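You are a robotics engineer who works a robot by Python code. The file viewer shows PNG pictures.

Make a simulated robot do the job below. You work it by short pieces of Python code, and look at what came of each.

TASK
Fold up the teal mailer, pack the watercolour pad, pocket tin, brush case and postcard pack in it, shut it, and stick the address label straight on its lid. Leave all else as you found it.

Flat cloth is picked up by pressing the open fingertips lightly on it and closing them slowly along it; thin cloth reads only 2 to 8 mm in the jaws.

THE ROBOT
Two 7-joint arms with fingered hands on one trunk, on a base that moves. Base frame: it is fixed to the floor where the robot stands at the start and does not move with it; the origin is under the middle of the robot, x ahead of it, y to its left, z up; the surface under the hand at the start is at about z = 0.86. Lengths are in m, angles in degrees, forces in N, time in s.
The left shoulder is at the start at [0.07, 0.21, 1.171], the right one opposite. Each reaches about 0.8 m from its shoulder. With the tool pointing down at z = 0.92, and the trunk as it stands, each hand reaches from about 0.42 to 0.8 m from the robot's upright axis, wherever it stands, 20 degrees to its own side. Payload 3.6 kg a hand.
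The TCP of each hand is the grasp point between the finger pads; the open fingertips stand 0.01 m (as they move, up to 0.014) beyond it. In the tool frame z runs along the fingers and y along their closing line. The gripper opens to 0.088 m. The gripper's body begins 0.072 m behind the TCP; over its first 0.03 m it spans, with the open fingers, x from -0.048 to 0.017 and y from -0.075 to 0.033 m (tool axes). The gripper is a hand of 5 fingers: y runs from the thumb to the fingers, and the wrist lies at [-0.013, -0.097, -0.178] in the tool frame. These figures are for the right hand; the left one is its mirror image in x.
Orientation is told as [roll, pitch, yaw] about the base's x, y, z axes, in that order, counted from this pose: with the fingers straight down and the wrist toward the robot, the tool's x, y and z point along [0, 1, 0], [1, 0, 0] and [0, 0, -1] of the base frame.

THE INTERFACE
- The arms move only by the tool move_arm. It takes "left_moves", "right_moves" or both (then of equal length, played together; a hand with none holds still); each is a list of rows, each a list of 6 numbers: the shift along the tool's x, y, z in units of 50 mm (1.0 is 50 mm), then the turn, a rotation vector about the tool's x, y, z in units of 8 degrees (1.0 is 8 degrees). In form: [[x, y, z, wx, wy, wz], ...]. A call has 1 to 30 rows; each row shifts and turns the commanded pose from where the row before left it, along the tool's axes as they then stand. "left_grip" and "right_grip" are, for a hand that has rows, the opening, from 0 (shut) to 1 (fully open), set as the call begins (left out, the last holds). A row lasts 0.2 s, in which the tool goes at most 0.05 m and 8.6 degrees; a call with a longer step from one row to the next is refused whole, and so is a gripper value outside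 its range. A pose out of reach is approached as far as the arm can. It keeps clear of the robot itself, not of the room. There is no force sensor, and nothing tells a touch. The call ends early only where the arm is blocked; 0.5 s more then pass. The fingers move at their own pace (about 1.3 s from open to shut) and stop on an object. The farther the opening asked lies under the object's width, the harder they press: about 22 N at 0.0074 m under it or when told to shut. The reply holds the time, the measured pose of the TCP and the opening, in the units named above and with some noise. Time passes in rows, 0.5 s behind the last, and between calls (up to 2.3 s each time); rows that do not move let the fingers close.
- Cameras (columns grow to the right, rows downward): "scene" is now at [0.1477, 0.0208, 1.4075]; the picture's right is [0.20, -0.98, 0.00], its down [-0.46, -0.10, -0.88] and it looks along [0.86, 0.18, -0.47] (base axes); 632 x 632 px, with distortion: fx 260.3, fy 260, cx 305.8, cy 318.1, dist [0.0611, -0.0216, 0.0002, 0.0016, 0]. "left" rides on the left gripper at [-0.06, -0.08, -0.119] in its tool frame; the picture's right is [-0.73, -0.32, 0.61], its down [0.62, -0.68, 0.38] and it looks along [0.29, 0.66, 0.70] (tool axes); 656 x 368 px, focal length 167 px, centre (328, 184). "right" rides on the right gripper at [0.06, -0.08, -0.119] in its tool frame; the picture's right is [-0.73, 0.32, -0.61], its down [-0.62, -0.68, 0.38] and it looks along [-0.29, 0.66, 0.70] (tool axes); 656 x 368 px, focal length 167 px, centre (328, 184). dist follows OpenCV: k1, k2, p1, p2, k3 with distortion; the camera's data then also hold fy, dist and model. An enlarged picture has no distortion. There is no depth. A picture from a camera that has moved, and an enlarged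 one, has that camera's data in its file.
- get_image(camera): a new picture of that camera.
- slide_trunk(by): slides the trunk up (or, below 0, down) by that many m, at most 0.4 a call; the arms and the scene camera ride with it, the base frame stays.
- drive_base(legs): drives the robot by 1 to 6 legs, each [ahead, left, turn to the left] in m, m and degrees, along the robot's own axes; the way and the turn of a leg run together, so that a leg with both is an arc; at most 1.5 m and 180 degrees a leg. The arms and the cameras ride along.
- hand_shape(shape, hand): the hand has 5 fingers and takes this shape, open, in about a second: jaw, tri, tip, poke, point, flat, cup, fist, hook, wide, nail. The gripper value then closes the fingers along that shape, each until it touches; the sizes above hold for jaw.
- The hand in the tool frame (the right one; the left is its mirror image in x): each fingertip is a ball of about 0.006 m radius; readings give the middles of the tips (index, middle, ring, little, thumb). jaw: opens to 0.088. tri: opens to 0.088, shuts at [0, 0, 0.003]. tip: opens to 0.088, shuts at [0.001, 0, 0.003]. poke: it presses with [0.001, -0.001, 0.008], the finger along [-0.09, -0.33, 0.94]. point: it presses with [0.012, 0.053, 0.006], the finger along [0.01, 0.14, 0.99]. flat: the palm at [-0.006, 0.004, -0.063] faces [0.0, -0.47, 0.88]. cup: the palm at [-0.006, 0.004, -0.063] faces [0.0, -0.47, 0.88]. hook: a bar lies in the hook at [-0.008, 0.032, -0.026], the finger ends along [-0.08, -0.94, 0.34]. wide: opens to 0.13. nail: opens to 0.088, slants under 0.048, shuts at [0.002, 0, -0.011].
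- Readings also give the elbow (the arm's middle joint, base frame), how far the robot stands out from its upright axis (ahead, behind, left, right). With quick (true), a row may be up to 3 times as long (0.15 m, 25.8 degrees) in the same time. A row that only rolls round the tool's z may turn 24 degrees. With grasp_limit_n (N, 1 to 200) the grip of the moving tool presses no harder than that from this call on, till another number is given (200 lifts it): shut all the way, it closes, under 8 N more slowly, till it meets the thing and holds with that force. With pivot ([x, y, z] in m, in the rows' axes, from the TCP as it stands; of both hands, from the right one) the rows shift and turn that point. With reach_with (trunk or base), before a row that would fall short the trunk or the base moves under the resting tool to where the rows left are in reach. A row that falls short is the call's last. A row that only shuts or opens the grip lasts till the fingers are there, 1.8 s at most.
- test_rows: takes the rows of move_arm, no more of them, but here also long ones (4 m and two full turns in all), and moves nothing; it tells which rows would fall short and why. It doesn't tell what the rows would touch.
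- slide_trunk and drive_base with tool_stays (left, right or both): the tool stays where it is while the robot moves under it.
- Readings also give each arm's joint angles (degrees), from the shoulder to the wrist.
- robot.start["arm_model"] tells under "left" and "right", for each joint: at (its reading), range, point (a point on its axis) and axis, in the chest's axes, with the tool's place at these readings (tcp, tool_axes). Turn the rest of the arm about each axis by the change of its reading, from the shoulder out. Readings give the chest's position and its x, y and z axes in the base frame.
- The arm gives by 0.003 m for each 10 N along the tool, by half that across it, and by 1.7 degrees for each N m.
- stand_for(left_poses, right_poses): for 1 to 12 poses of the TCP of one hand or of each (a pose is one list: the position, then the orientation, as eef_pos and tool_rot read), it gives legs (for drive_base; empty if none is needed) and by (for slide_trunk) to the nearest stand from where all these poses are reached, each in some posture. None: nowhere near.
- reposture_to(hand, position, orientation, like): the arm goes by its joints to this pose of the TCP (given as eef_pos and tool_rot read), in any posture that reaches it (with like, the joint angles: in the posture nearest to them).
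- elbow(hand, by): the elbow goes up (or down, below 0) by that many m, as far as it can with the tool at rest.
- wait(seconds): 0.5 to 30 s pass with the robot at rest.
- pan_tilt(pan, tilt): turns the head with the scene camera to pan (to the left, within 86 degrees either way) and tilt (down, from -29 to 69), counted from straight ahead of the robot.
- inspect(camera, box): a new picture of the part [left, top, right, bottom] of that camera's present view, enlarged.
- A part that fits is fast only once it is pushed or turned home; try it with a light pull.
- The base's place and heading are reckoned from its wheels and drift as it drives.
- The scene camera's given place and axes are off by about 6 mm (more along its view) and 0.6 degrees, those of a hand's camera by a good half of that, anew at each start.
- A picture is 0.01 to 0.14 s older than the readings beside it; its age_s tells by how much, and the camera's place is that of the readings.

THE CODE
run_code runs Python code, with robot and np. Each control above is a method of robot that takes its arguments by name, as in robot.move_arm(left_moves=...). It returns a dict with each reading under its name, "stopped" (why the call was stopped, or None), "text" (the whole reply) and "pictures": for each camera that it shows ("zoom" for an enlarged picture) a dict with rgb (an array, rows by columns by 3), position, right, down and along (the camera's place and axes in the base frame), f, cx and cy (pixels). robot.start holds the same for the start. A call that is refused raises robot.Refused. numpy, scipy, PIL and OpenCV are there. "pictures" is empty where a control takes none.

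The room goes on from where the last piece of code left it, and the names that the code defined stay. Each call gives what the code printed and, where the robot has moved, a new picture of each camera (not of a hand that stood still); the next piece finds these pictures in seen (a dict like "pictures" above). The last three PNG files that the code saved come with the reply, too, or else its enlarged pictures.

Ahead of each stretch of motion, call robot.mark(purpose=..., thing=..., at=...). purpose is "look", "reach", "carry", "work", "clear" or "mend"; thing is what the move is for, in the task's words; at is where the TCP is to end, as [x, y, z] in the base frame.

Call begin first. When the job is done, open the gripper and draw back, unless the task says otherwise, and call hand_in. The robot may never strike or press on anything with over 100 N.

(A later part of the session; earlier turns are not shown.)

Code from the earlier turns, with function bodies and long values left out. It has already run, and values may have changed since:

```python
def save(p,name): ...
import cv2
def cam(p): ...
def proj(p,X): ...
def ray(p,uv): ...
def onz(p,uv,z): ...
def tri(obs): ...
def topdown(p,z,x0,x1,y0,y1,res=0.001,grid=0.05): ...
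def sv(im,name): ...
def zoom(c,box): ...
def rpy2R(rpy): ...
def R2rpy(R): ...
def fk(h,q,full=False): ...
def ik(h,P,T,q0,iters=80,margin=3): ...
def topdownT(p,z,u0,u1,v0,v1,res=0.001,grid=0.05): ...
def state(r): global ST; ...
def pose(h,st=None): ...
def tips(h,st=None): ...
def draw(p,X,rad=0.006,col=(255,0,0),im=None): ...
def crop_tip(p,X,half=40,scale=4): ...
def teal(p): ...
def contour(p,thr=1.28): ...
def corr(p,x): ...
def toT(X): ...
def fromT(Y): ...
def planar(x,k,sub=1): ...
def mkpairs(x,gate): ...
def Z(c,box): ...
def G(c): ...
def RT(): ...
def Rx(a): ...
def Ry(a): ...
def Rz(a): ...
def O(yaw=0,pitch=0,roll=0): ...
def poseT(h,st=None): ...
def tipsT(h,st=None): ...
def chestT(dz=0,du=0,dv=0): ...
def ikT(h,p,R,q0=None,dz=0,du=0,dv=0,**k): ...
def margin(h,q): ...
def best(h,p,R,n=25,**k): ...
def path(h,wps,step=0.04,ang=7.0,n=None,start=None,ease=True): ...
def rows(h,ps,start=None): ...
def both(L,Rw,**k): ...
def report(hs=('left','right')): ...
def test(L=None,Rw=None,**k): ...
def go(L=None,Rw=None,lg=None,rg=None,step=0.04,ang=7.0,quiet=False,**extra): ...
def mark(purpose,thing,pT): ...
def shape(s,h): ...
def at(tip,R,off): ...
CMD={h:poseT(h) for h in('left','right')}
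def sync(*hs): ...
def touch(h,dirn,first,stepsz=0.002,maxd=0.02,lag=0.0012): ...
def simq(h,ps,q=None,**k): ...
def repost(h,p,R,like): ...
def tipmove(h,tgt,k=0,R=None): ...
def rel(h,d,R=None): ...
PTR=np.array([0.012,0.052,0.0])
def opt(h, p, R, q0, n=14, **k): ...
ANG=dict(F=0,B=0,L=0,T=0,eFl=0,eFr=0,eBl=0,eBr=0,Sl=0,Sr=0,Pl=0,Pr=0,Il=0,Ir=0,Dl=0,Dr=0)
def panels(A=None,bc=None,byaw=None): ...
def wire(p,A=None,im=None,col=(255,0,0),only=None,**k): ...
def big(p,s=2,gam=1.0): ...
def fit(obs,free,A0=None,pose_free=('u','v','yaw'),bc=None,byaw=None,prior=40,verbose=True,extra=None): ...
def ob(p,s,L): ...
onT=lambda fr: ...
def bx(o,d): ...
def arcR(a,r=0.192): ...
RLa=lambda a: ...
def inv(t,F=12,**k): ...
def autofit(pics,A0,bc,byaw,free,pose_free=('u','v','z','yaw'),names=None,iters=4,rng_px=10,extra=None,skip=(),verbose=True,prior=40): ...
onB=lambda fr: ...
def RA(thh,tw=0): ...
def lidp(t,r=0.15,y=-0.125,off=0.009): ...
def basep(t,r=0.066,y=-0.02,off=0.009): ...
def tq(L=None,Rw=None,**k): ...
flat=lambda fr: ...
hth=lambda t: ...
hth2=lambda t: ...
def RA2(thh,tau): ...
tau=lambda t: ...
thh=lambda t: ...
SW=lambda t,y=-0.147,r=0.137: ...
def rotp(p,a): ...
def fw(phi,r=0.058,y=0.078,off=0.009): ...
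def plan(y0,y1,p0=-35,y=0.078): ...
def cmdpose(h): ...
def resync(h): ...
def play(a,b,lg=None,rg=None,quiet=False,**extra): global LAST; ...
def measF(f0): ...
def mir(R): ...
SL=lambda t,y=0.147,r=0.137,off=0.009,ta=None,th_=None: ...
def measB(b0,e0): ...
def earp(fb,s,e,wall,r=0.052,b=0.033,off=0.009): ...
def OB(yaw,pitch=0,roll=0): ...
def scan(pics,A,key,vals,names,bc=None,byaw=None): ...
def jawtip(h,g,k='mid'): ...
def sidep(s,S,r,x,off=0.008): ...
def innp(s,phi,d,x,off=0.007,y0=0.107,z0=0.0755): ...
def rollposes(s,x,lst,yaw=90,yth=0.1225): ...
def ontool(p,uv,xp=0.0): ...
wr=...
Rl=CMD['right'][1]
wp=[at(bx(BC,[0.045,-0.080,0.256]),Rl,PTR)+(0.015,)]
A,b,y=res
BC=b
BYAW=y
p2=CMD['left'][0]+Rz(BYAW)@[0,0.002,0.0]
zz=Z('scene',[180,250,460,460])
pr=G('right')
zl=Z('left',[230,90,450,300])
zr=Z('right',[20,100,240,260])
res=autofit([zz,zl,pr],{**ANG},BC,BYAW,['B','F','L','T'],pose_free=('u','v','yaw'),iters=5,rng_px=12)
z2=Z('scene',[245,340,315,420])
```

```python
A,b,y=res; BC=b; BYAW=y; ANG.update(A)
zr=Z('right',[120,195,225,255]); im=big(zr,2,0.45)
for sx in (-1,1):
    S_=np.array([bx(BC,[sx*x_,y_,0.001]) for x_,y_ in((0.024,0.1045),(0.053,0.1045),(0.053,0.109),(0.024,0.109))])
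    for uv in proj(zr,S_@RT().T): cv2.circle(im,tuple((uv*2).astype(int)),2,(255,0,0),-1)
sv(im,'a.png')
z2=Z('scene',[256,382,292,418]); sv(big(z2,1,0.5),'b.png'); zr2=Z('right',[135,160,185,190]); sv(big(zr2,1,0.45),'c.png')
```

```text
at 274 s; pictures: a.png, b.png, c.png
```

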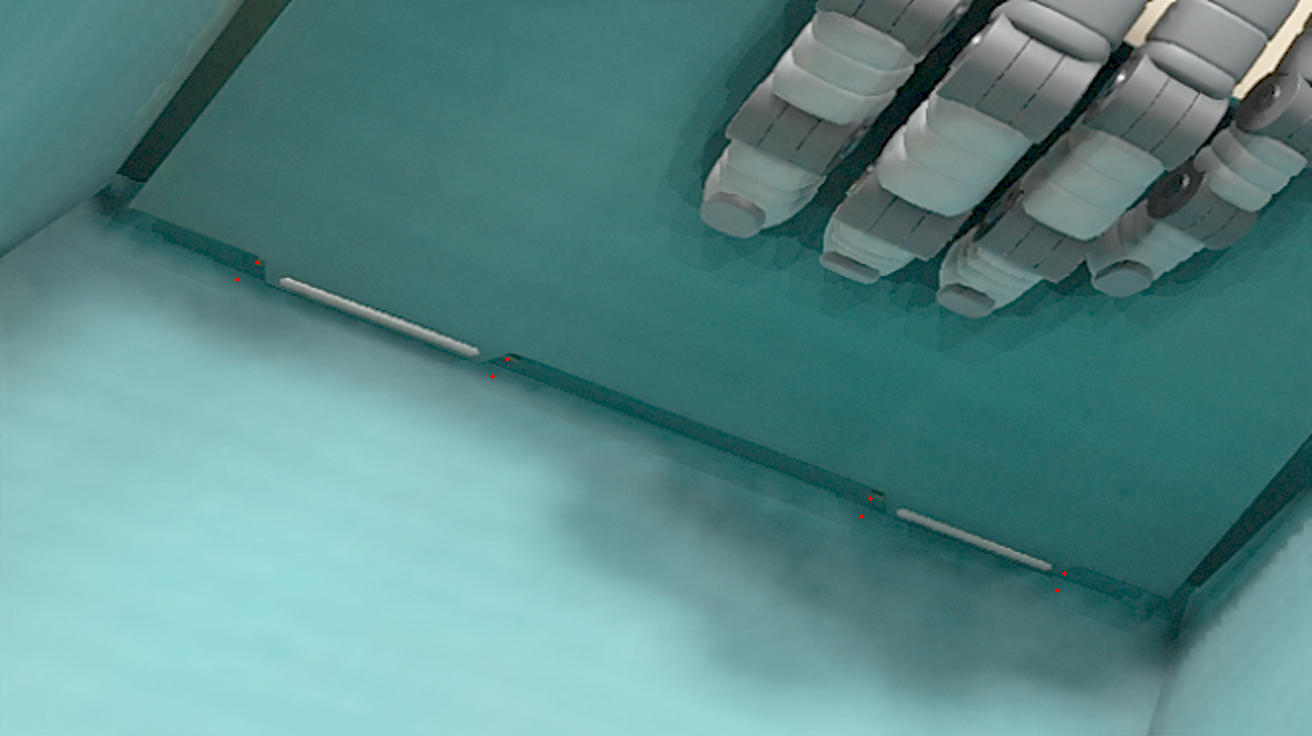

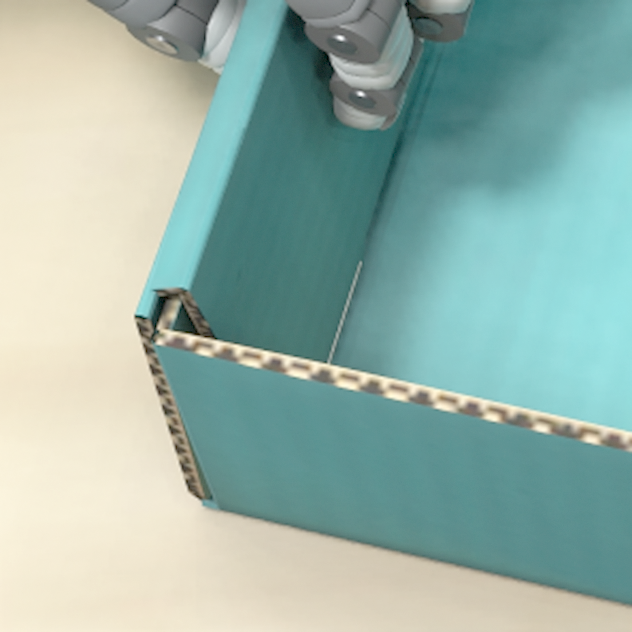

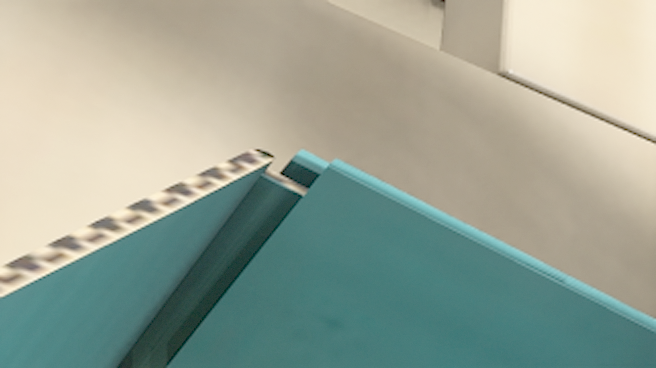

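```python
print(((tipsT('left')-BC)@Rz(BYAW)).round(3))
R=OB(-90,-16); p=bx(BC,[-0.008,0.1215,0.028])-R@[0,-0.0125,0.002]
print((p-CMD['left'][0])@Rz(BYAW))
play([CMD['left']]+path('left',[(p,R)],n=3),None,lg=0.19)
print(((tipsT('left')-BC)@Rz(BYAW)).round(3)); print(np.array(ST['left_fingertips']))
p2=bx(BC,[-0.008,0.120,0.028])-R@[0,-0.007,0.002]
play(path('left',[(p2,R)],n=2)+[(p2,R)]*1,None,lg=0.0)
print(((tipsT('left')-BC)@Rz(BYAW)).round(3)); print(np.array(ST['left_fingertips']))
zr=Z('right',[120,195,225,255]); sv(big(zr,2,0.45),'a.png'); z2=Z('scene',[256,382,292,418]); sv(big(z2,1,0.5),'b.png')
```

```text
[[-0.016  0.098  0.044]
 [-0.001  0.097  0.046]
 [ 0.013  0.098  0.048]
 [ 0.028  0.099  0.058]
 [-0.009  0.117  0.037]]
[ 0.0015 -0.003  -0.0082]
NOTE ["left joints allow a turn about the tool's z of: [260.0, -240.0]"]
left p [ 0.5931 -0.3374  0.8946] err mm [ 1.  -2.7  1.2] rot [0.2 0.  0.3] w 0.0172 q [64, 31, -98, 73, -44, 50, 84] elb [ 0.46 -0.03  1.17]
[[-0.011  0.095  0.036]
 [ 0.003  0.093  0.036]
 [ 0.017  0.093  0.038]
 [ 0.029  0.095  0.049]
 [-0.006  0.116  0.032]]
[[-0.0048  0.0129  0.0025]
 [ 0.009   0.0145  0.0029]
 [ 0.0233  0.0149  0.0004]
 [ 0.0353  0.0166 -0.0103]
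 [-0.0002 -0.009   0.0005]]
NOTE ["left joints allow a turn about the tool's z of: [260.0, -240.0]"]
left p [ 0.593  -0.3355  0.8917] err mm [-0.3 -4.4 -0.2] rot [ 0.1 -0.   0.1] w 0.0115 q [64, 31, -98, 72, -44, 51, 84] elb [ 0.46 -0.03  1.17]
[[-0.012  0.098  0.033]
 [ 0.003  0.098  0.033]
 [ 0.017  0.097  0.036]
 [ 0.028  0.098  0.047]
 [-0.008  0.114  0.029]]
[[-0.0046  0.0114  0.0019]
 [ 0.0104  0.012   0.0016]
 [ 0.0238  0.0132 -0.0012]
 [ 0.0353  0.0153 -0.0117]
 [-0.0009 -0.0052  0.0013]]
at 276 s; pictures: scene, right, left, a.png, b.png
```

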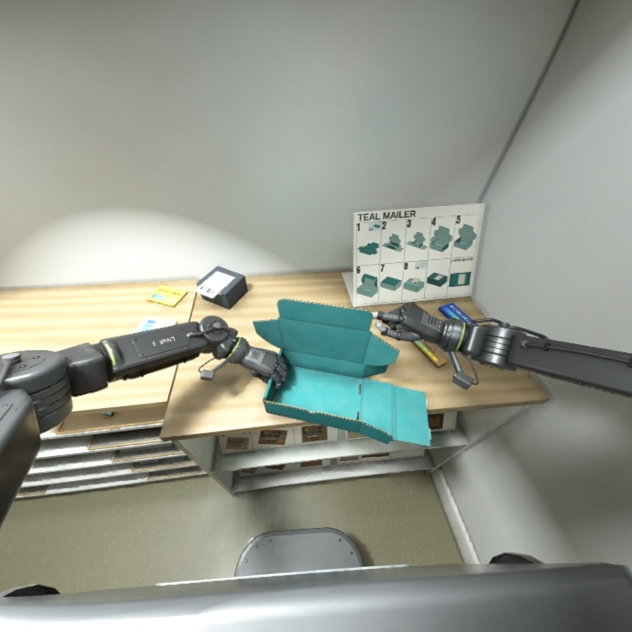

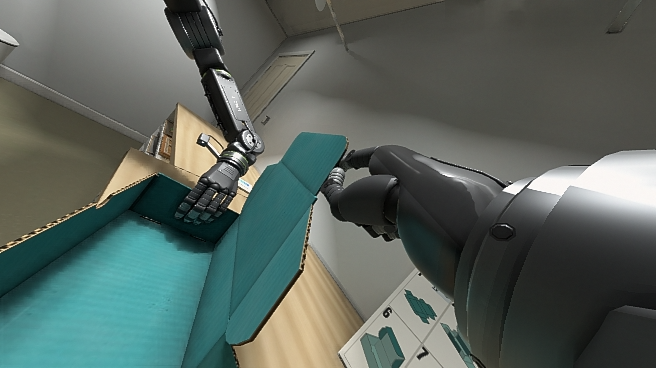

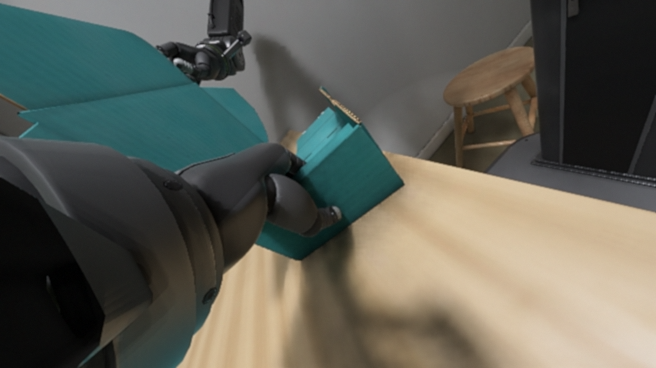

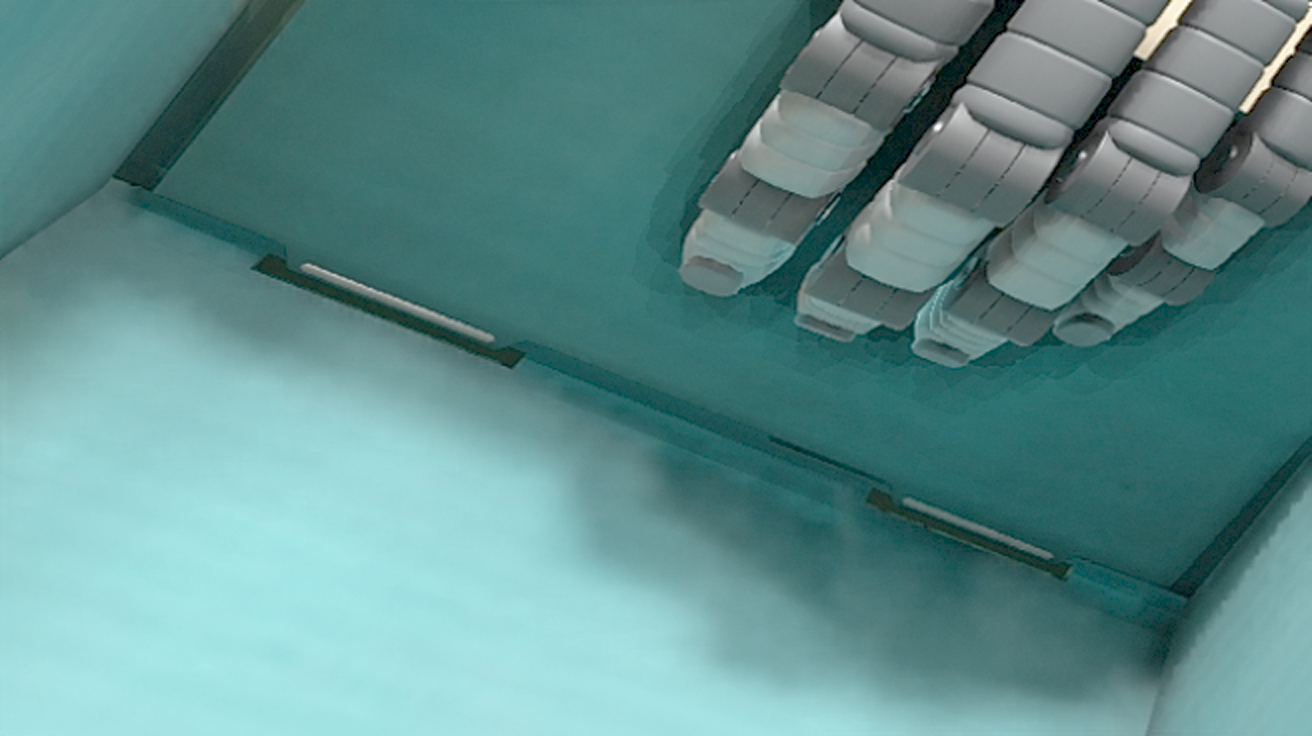

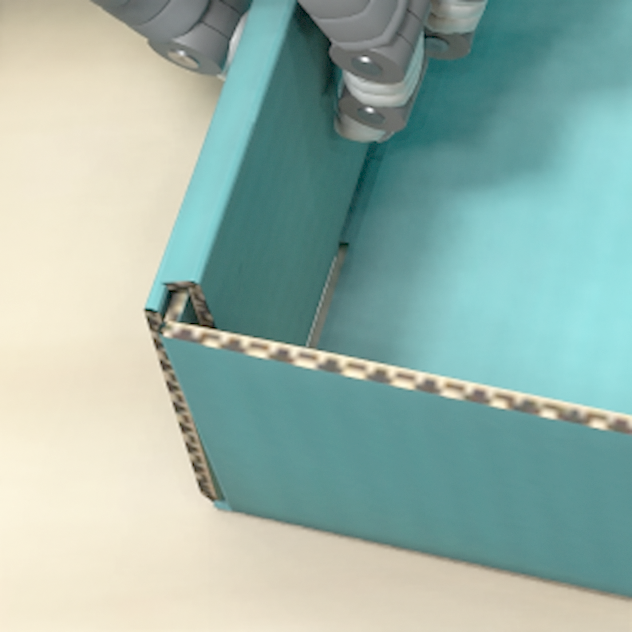

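```python
p0,R0_=CMD['left']; thp=p0+R0_@[0,-0.0,0.002]
R=OB(-90,-5); p=thp-R@[0,-0.0,0.002]+np.array([0,0,-0.004])+Rz(BYAW)@[0,-0.001,0]
play(path('left',[(p,R)],n=3),None)
print(((tipsT('left')-BC)@Rz(BYAW)).round(3)); print(np.array(ST['left_fingertips']))
zr=Z('right',[120,195,225,255]); sv(big(zr,2,0.45),'a.png'); z2=Z('scene',[256,382,292,418]); sv(big(z2,1,0.5),'b.png')
```

```text
NOTE ["left joints allow a turn about the tool's z of: [80.0, -40.0]"]
left p [ 0.5917 -0.3366  0.8936] err mm [-1.2 -4.2  5.7] rot [-0.1 -0.1  0.1] w 0.0109 q [71, 30, -106, 78, -53, 45, 97] elb [ 0.47 -0.04  1.2 ]
[[-0.011  0.098  0.033]
 [ 0.     0.097  0.033]
 [ 0.016  0.097  0.035]
 [ 0.028  0.096  0.046]
 [-0.009  0.113  0.032]]
[[-0.0034  0.0102  0.002 ]
 [ 0.0081  0.0105  0.002 ]
 [ 0.0234  0.0116 -0.0008]
 [ 0.0362  0.0133 -0.0107]
 [-0.0009 -0.0052  0.0013]]
at 277 s; pictures: scene, left, a.png, b.png
```

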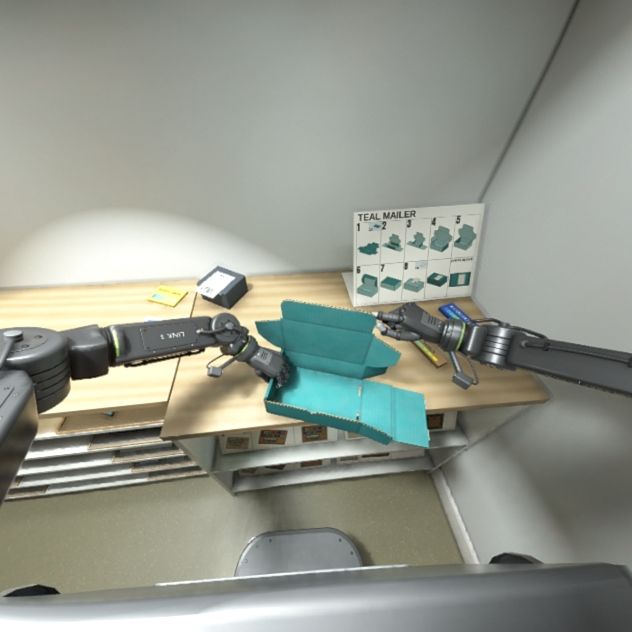

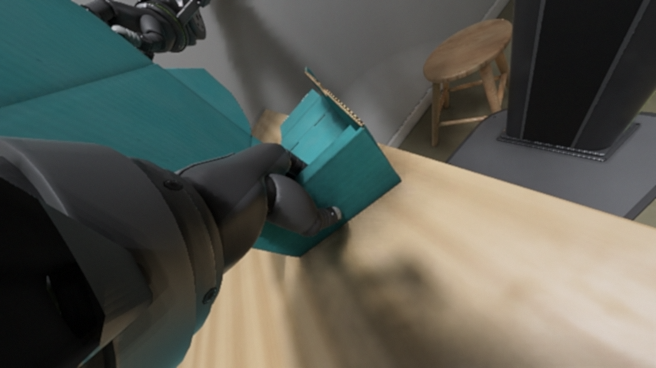

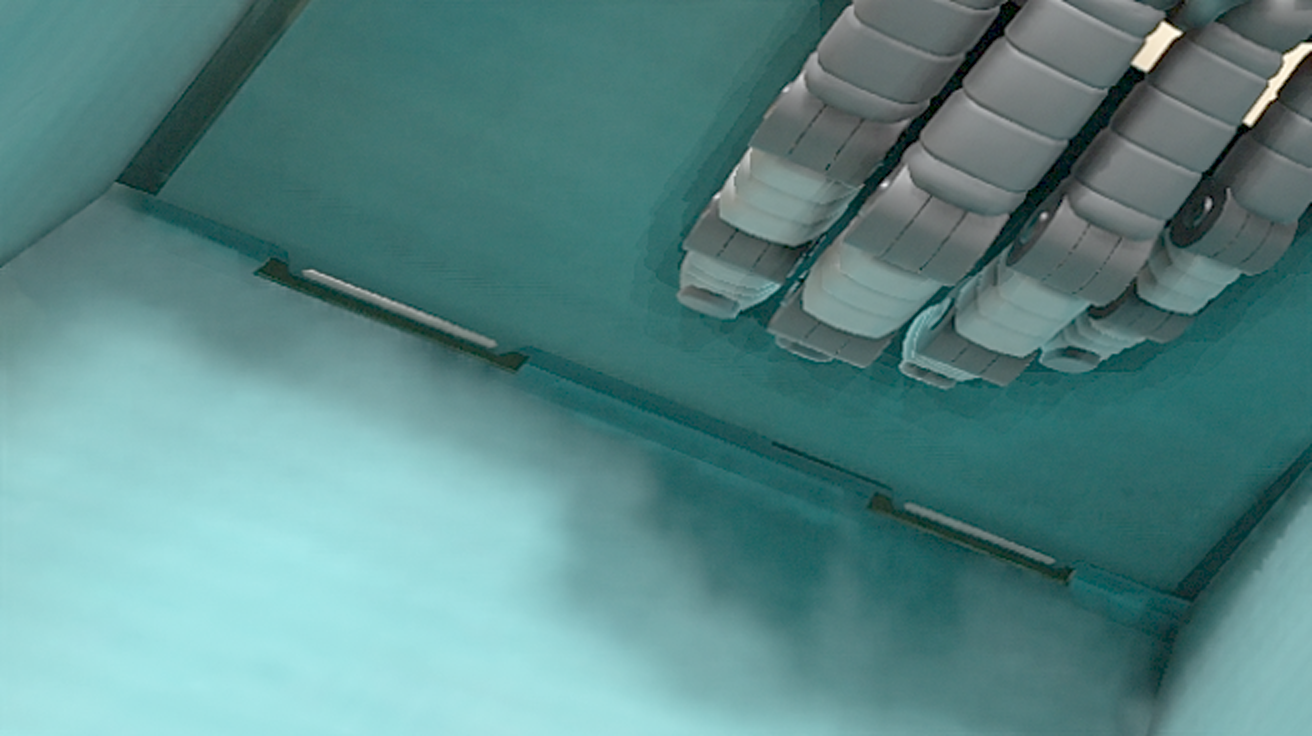

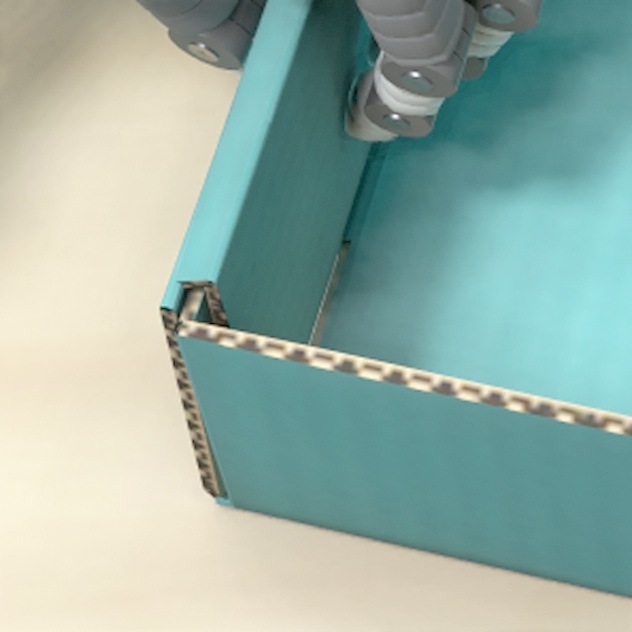

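```python
zz=Z('scene',[180,250,460,460]); pr=G('right')
ANG.update({'Sl':91,'Pl':89,'Il':90})
res=autofit([zz,pr],{**ANG},BC,BYAW,['B','F','L','T','eBr','eFr','Dr'],pose_free=('u','v','yaw'),iters=5,rng_px=8)
A,b,y=res; BC=b; BYAW=y; ANG.update(A)
Rl=CMD['right'][1]
wr=[at(bx(BC,[0.088,-0.125,0.256]),Rl,PTR)+(0.03,),at(bx(BC,[0.108,-0.195,0.21]),OB(76,-34),PTR),at(bx(BC,[0.128,-0.195,0.09]),OB(80,-14),PTR),at(bx(BC,[0.130,-0.160,0.050]),OB(80,-10),PTR)+(0.03,)]
p0,R0_=CMD['left']; R=OB(-90,-14); wl=[(p0+R0_@[0,0,0.002]-R@[0,0,0.002]+np.array([0,0,0.005]),R)]
print(tq(L=wl,Rw=wr))
mark('reach','teal mailer right back ear',wr[-1][0])
go(L=wl,Rw=wr)
zz=Z('scene',[180,250,460,460]); pr=G('right')
res=autofit([zz,pr],{**ANG,'B':88,'L':0,'T':2},BC,BYAW,['B','F','L','T','eBr','eFr','Dr'],pose_free=('u','v','yaw'),iters=5,rng_px=10)
sv(wire(zz,res[0],bc=res[1],byaw=res[2]),'a.png')
```

```text
{'B': 89.9, 'F': 89.0, 'L': 6.5, 'T': 0.4, 'eBr': -27.6, 'eFr': -9.0, 'Dr': 17.8} [ 0.5643 -0.4452  0.86  ] -18.64 n 369 med 0.74
  T 10 every row is in reach
True
NOTE ["left joints allow a turn about the tool's z of: [260.0, -240.0]", "right joints allow a turn about the tool's z of: [230.0, -60.0]"]
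left p [ 0.5934 -0.3343  0.8928] err mm [ 0.4 -2.2 -0.1] rot [ 0.4 -0.   0.3] w 0.011 q [65, 31, -99, 74, -46, 49, 87] elb [ 0.46 -0.03  1.18]
right p [ 0.6247 -0.6896  0.9003] err mm [ 2.4 -0.5 -0.7] rot [ 0.2 -0.2 -0.1] w 0.0 q [80, 57, -125, 74, -9, 35, 73] elb [ 0.35 -0.83  1.25]
{'B': 92.7, 'F': 86.3, 'L': 6.9, 'T': -57.7, 'eBr': -27.5, 'eFr': 1.6, 'Dr': 5.3} [ 0.5682 -0.4455  0.86  ] -17.29 n 197 med 1.42
at 280 s; pictures: scene, right, left, a.png
```

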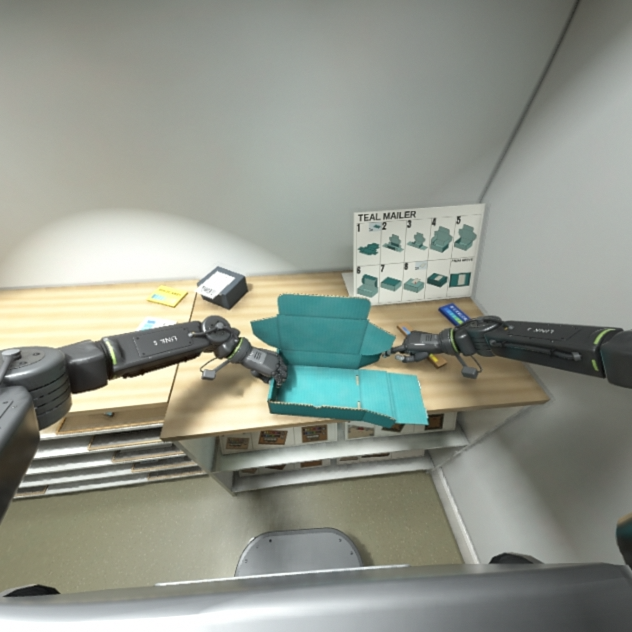

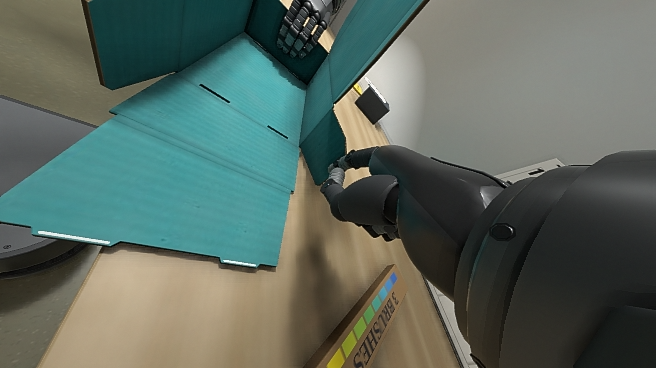

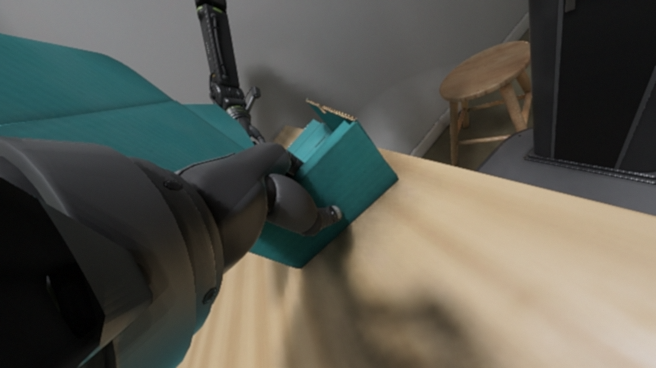

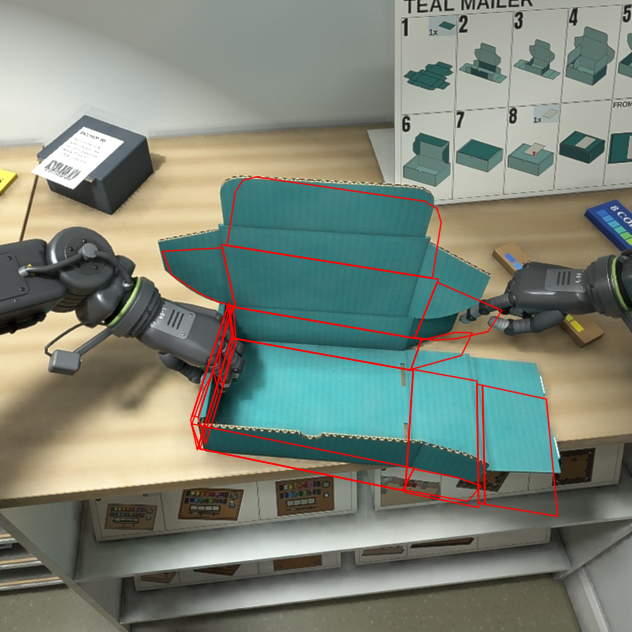

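```python
pv=bx(BC,[-0.005,0.11,0])
def rotabout(pv,dy): return pv+Rz(dy)@(BC-pv),BYAW+dy
b0,y0=rotabout(pv,9)
res=autofit([zz,pr],{**ANG,'B':89,'L':3,'T':0},b0,y0,['B','F','L','T','eBr','eFr','Dr'],pose_free=('u','v','yaw'),iters=6,rng_px=12)
sv(wire(zz,res[0],bc=res[1],byaw=res[2]),'a.png'); sv(wire(pr,res[0],bc=res[1],byaw=res[2]),'b.png')
print(((tipsT('right')-res[1])@Rz(res[2])).round(3)); print(((tipsT('left')-res[1])@Rz(res[2])).round(3))
print(((panels(*res)[0]['eBr']-res[1])@Rz(res[2])).round(3))
```

```text
{'B': 92.4, 'F': 88.7, 'L': -1.8, 'T': 2.8, 'eBr': -27.3, 'eFr': -8.3, 'Dr': 18.5} [ 0.5809 -0.4477  0.86  ] -10.51 n 389 med 0.75
[[ 0.092 -0.176  0.049]
 [ 0.09  -0.247  0.087]
 [ 0.101 -0.254  0.091]
 [ 0.111 -0.256  0.094]
 [ 0.08  -0.205  0.067]]
[[-0.012  0.103  0.032]
 [-0.002  0.102  0.033]
 [ 0.013  0.1    0.036]
 [ 0.027  0.102  0.045]
 [-0.009  0.119  0.03 ]]
[[ 0.072 -0.111  0.002]
 [ 0.103 -0.17   0.003]
 [ 0.1   -0.17   0.058]
 [ 0.088 -0.148  0.071]
 [ 0.069 -0.111  0.073]]
at 280 s; pictures: a.png, b.png
```

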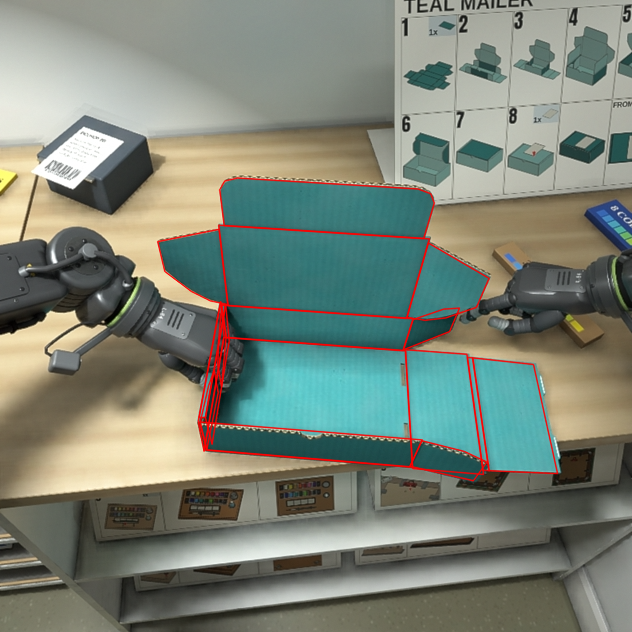

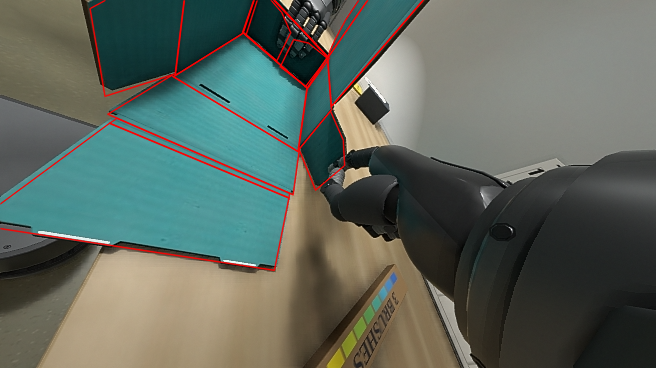

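```python
A,b,y=res; BC=b; BYAW=y; ANG.update(A); ANG['B']=90; ANG['L']=1
d=np.array([-0.025,0,0])
wl=[rel('left',d)]
Rr=CMD['right'][1]
wr=[rel('right',Rz(BYAW)@[0.002,-0.012,0])+(0.012,),at(bx(BC+d,[0.120,-0.183,0.048]),OB(80,-10),PTR)]
mark('carry','teal mailer',wl[-1][0])
go(L=wl,Rw=wr,step=0.01)
BC=BC+d
mark('clear','teal mailer left side wall',CMD['left'][0]+[0,0,0.02])
play([CMD['left'],CMD['left']]+path('left',[rel('left',[0,0,0.02])],n=2),None,lg=0.6)
zz=Z('scene',[180,250,460,460]); pr=G('right')
res=autofit([zz,pr],{**ANG},BC,BYAW,['B','F','L','eBr'],pose_free=('u','v','yaw'),iters=6,rng_px=12)
sv(wire(zz,res[0],bc=res[1],byaw=res[2]),'a.png'); z2=Z('scene',[245,345,325,425]); sv(big(z2,1,0.5),'b.png')
zr=Z('right',[220,0,380,110]); sv(big(zr,1,0.45),'c.png')
print(((tipsT('right')-res[1])@Rz(res[2])).round(3)[0]); print(((tipsT('left')-res[1])@Rz(res[2])).round(3))
```

```text
NOTE ["left joints allow a turn about the tool's z of: [260.0, -200.0]", "right joints allow a turn about the tool's z of: [220.0, -40.0]"]
left p [ 0.568  -0.3356  0.8933] err mm [ 0.1 -3.4  0.4] rot [0.4 0.2 0.3] w 0.01 q [65, 34, -101, 81, -48, 45, 89] elb [ 0.45 -0.02  1.18]
right p [ 0.634  -0.7017  0.8988] err mm [ 0.2  0.  -0.2] rot [ 0.   0.1 -0.2] w 0.0 q [78, 52, -123, 62, -10, 48, 68] elb [ 0.37 -0.81  1.24]
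NOTE ["left joints allow a turn about the tool's z of: [260.0, -50.0]"]
left p [ 0.5689 -0.3342  0.9132] err mm [ 0.9 -2.1  0.3] rot [-0.1  0.1  0.3] w 0.0524 q [67, 36, -101, 84, -48, 45, 91] elb [ 0.45 -0.01  1.2 ]
{'B': 90.5, 'F': 88.9, 'L': -0.2, 'eBr': -26.6} [ 0.5556 -0.4292  0.86  ] -13.11 n 376 med 0.8
[ 0.133 -0.194  0.047]
[[-0.017  0.065  0.058]
 [-0.002  0.062  0.058]
 [ 0.011  0.062  0.061]
 [ 0.025  0.063  0.071]
 [-0.007  0.127  0.044]]
at 285 s; pictures: scene, right, left, a.png, b.png, c.png
```

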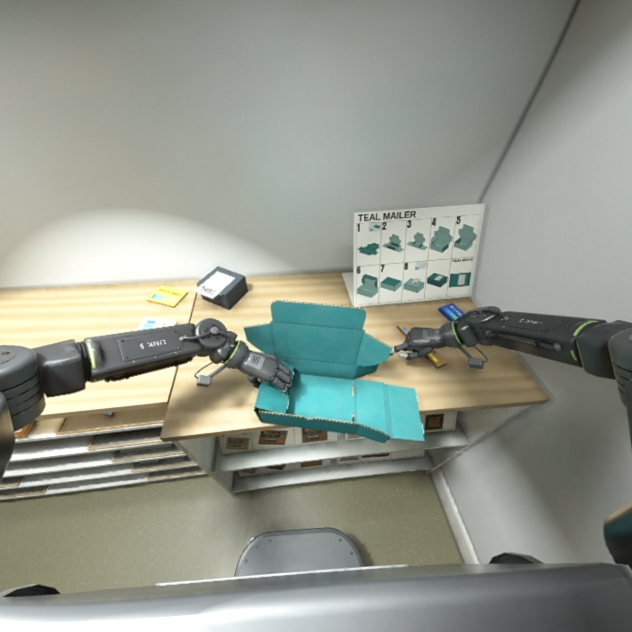

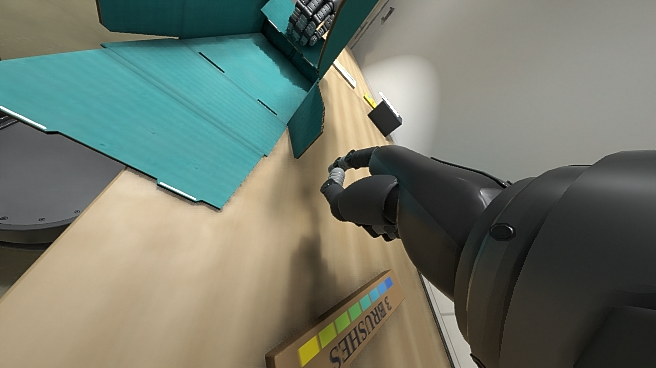

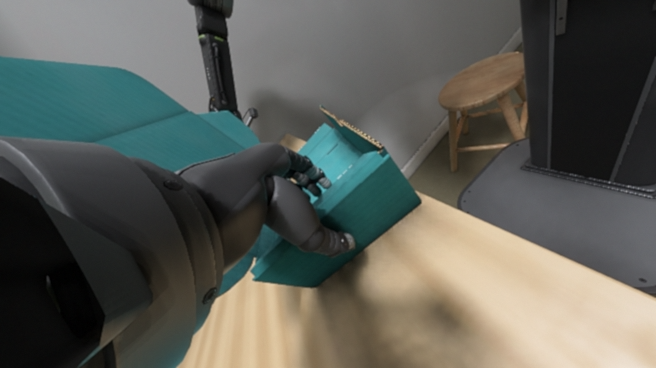

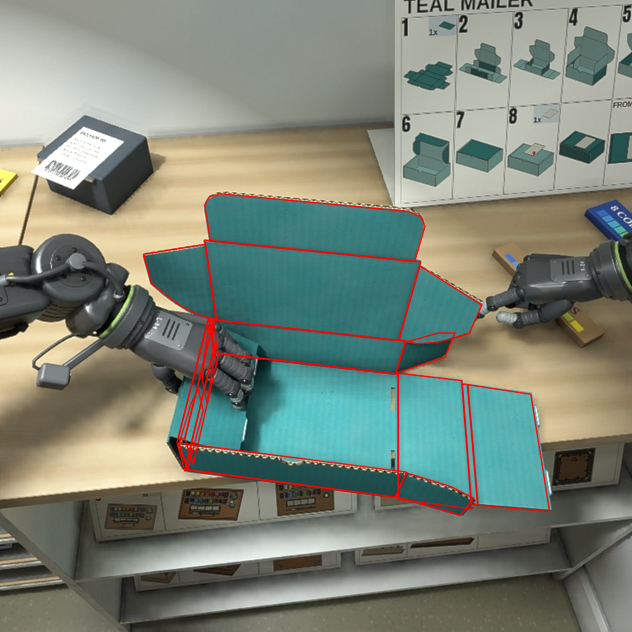

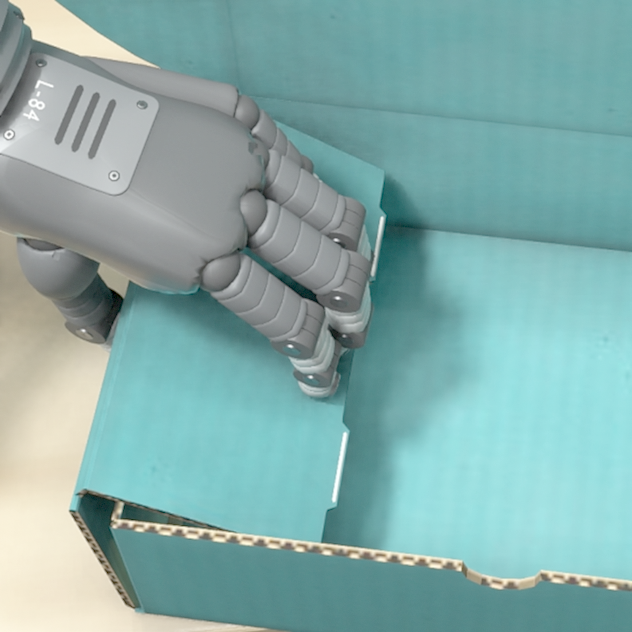

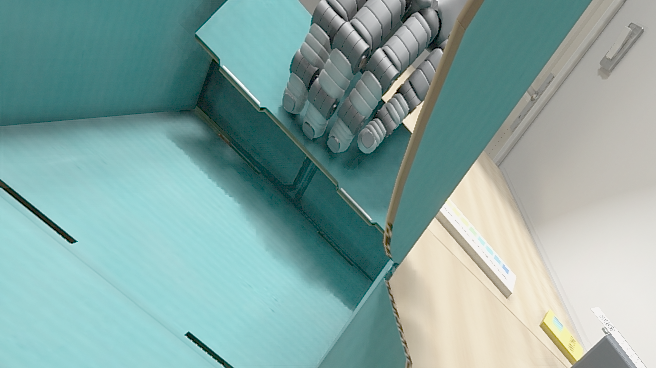

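```python
A,b,y=res; BC=b; BYAW=y; ANG.update(A)
z2=Z('scene',[248,398,278,428]); sv(big(z2,1,0.55),'a.png')
zr=Z('right',[140,170,210,210]); zr2=Z('right',[0,95,70,135]); sv(np.vstack([big(zr,1,0.6),big(zr2,1,0.6)]),'b.png')
zl=Z('left',[345,130,405,175]); zr3=Z('right',[255,5,315,50]); sv(np.vstack([big(zl,1,0.5),big(zr3,1,0.45)]),'c.png')
```

```text
at 285 s; pictures: a.png, b.png, c.png
```

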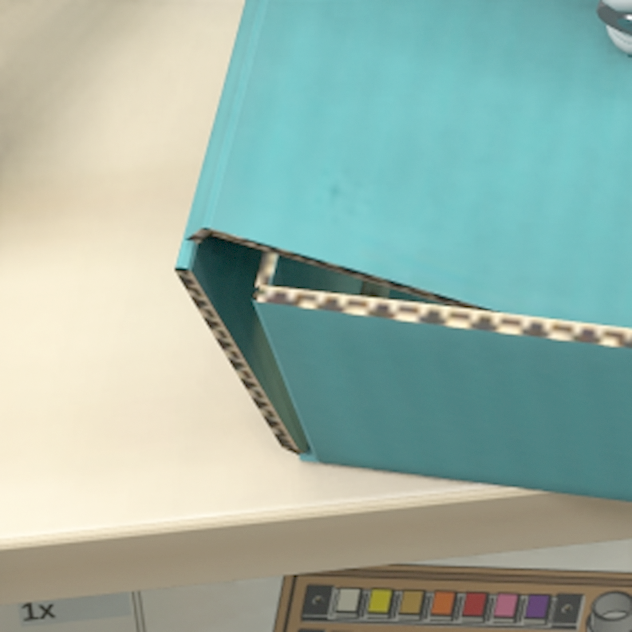

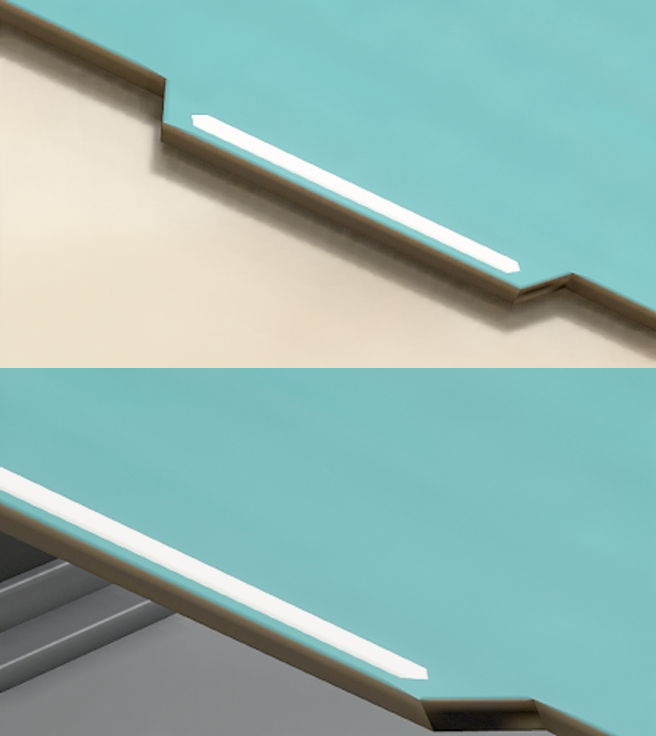

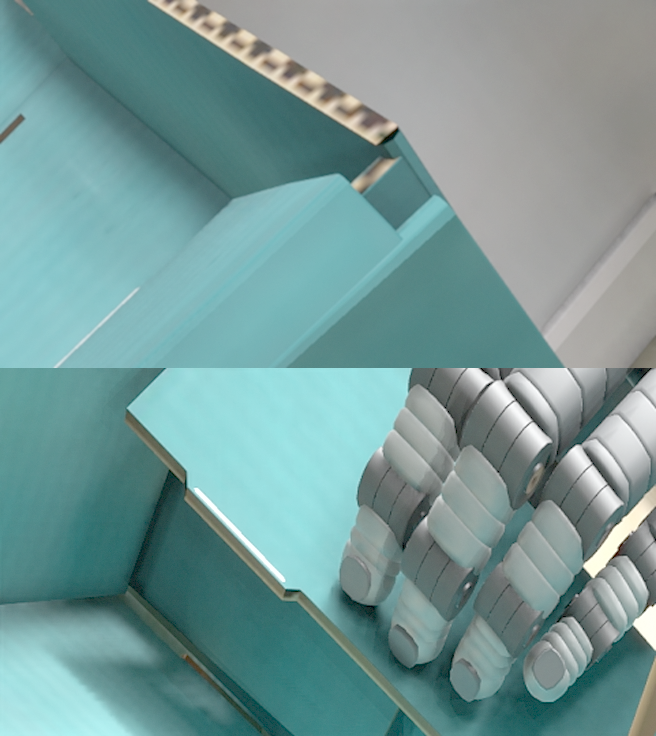

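```python
Rh=OB(84,0)
wr=[at(bx(BC,[0.07,-0.20,0.045]),OB(82,-8),PTR),at(bx(BC,[0.0,-0.17,0.035]),OB(82,-4),PTR),at(bx(BC,[-0.02,-0.06,0.022]),Rh,PTR),at(bx(BC,[-0.02,-0.042,0.011]),Rh,PTR)+(0.02,),at(bx(BC,[-0.02,-0.042,0.0005]),Rh,PTR)+(0.008,)]
mark('mend','teal mailer base',wr[-1][0])
if tq(Rw=wr): go(Rw=wr)
zz=Z('scene',[180,250,460,460]); pr=G('right')
res=autofit([zz,pr],{**ANG,'Sl':79,'Pl':52,'Il':74},BC,BYAW,['B','F','Sl','Il'],pose_free=('u','v','yaw'),iters=5,rng_px=8)
A,b,y=res; BC=b; BYAW=y; ANG.update(A)
sv(wire(zz),'a.png'); sv(wire(pr),'b.png')
print(((tipsT('left')-BC)@Rz(BYAW)).round(3)); print(np.array(ST['left_fingertips'])); print((Rz(-BYAW)@CMD['left'][1]).round(2))
```

```text
T 10 every row is in reach
NOTE ["right joints allow a turn about the tool's z of: [0.0, 0.0]"]
right p [ 0.5192 -0.5164  0.8655] err mm [-1.7  2.2  5. ] rot [ 1.3 -0.6  0.1] w 0.0804 q [81, 48, -131, 105, -97, 9, 160] elb [ 0.39 -0.79  1.25]
{'B': 90.5, 'F': 89.3, 'Sl': 84.2, 'Il': 72.7} [ 0.5547 -0.4282  0.86  ] -12.48 n 345 med 0.87
[[-0.017  0.063  0.058]
 [-0.003  0.063  0.057]
 [ 0.011  0.067  0.059]
 [ 0.023  0.066  0.069]
 [-0.005  0.124  0.042]]
[[-0.0053  0.0309  0.0028]
 [ 0.0089  0.0301  0.0031]
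 [ 0.0227  0.025   0.    ]
 [ 0.0347  0.0272 -0.0095]
 [ 0.0013 -0.0324  0.0027]]
[[ 0.99 -0.1  -0.03]
 [-0.11 -0.96 -0.24]
 [ 0.    0.24 -0.97]]
at 287 s; pictures: scene, right, a.png, b.png
```

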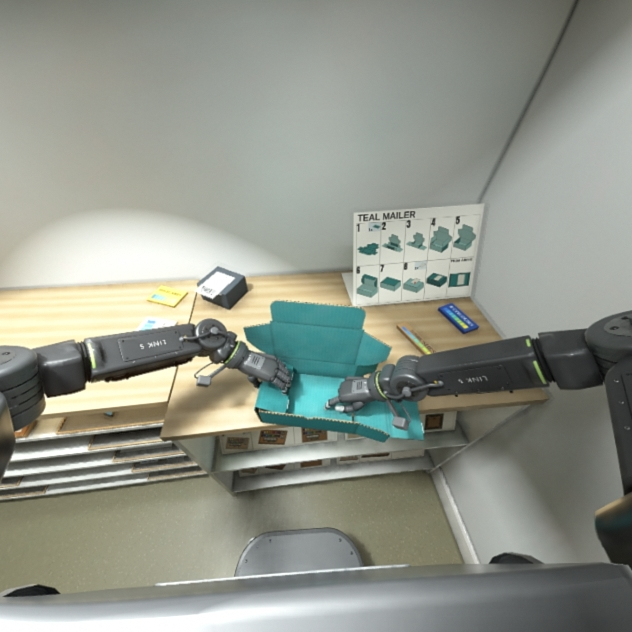

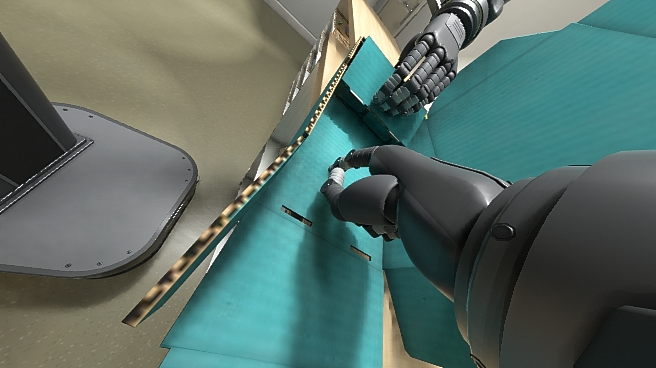

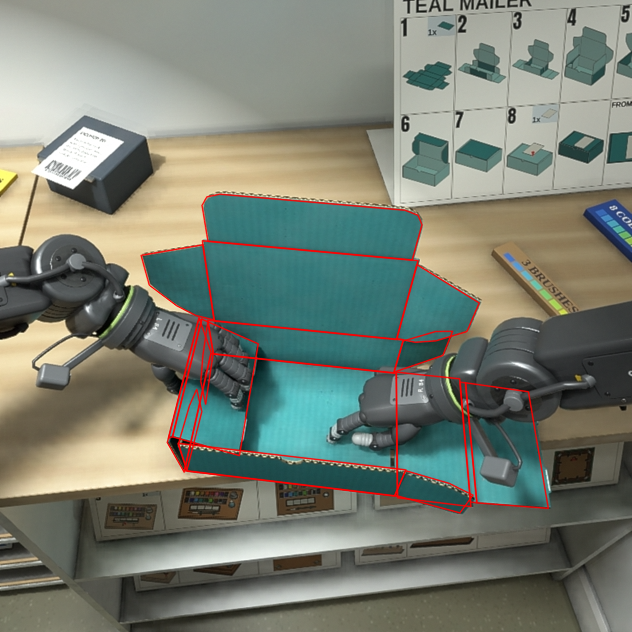

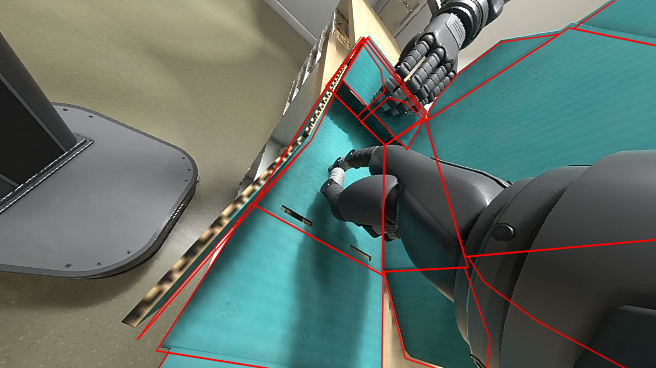

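```python
def thpose(s,x,y,z,g,pt,yaw=97):
    R=OB(-s*yaw,pt); return (bx(BC,[x,s*y,z])-R@[0,-(0.006+0.044*g),0.002],R)
YO=0.002
mark('mend','teal mailer left inner panel',thpose(1,-0.008,0.1205,0.013,0.32,-16)[0])
P1=thpose(1,-0.008,0.1195+YO,0.040,0.6,-18); P1b=thpose(1,-0.008,0.1195+YO,0.031,0.6,-18)
P2=thpose(1,-0.008,0.120+YO,0.022,0.45,-17); P3=thpose(1,-0.008,0.1205+YO,0.013,0.32,-16)
if tq(L=[P1,P1b,P2,P3],step=0.006):
    go(L=[P1,P1b],step=0.006,quiet=True); print(((tipsT('left')-BC)@Rz(BYAW)).round(3)[[0,1,4]]); report(['left'])
    go(L=[P2],lg=0.47,step=0.006); print(((tipsT('left')-BC)@Rz(BYAW)).round(3)[[0,1,4]]); print(np.array(ST['left_fingertips'])[:,1])
    e=poseT('left')[0]-CMD['left'][0]
    if abs(e[2])<0.003:
        go(L=[P3],lg=0.34,step=0.006); print(((tipsT('left')-BC)@Rz(BYAW)).round(3)[[0,1,4]]); print(np.array(ST['left_fingertips'])[:,1])
    zr=Z('right',[320,30,460,160]); sv(big(zr,2,0.5),'a.png'); z2=Z('scene',[245,365,305,425]); sv(big(z2,1,0.55),'b.png')
```

```text
T 8 every row is in reach
NOTE ["left joints allow a turn about the tool's z of: [250.0, -240.0]"]
[[-0.02   0.06   0.05 ]
 [-0.006  0.059  0.05 ]
 [-0.007  0.12   0.031]]
left p [ 0.5627 -0.3382  0.9034] err mm [-0.4 -1.8  0.5] rot [ 0.3 -0.   0.3] w 0.0517 q [63, 35, -98, 81, -45, 48, 86] elb [ 0.45 -0.01  1.18]
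NOTE ["left joints allow a turn about the tool's z of: [250.0, -230.0]"]
left p [ 0.5643 -0.3317  0.8921] err mm [-0.8 -1.6  0.6] rot [-0.   0.2  0.5] w 0.0347 q [63, 35, -98, 79, -45, 48, 85] elb [ 0.44 -0.01  1.18]
[[-0.019  0.073  0.037]
 [-0.005  0.073  0.036]
 [-0.009  0.119  0.021]]
[ 0.0242  0.0223  0.0219  0.0215 -0.0254]
NOTE ["left joints allow a turn about the tool's z of: [250.0, -230.0]"]
left p [ 0.5659 -0.3261  0.8825] err mm [-1.2 -1.6  2. ] rot [ 0.2 -0.2  0.6] w 0.0267 q [62, 35, -99, 78, -46, 48, 84] elb [ 0.45 -0.01  1.17]
[[-0.018  0.084  0.025]
 [-0.005  0.083  0.025]
 [-0.009  0.118  0.016]]
[ 0.0187  0.0179  0.017   0.0168 -0.0172]
at 292 s; pictures: scene, right, left, a.png, b.png
```

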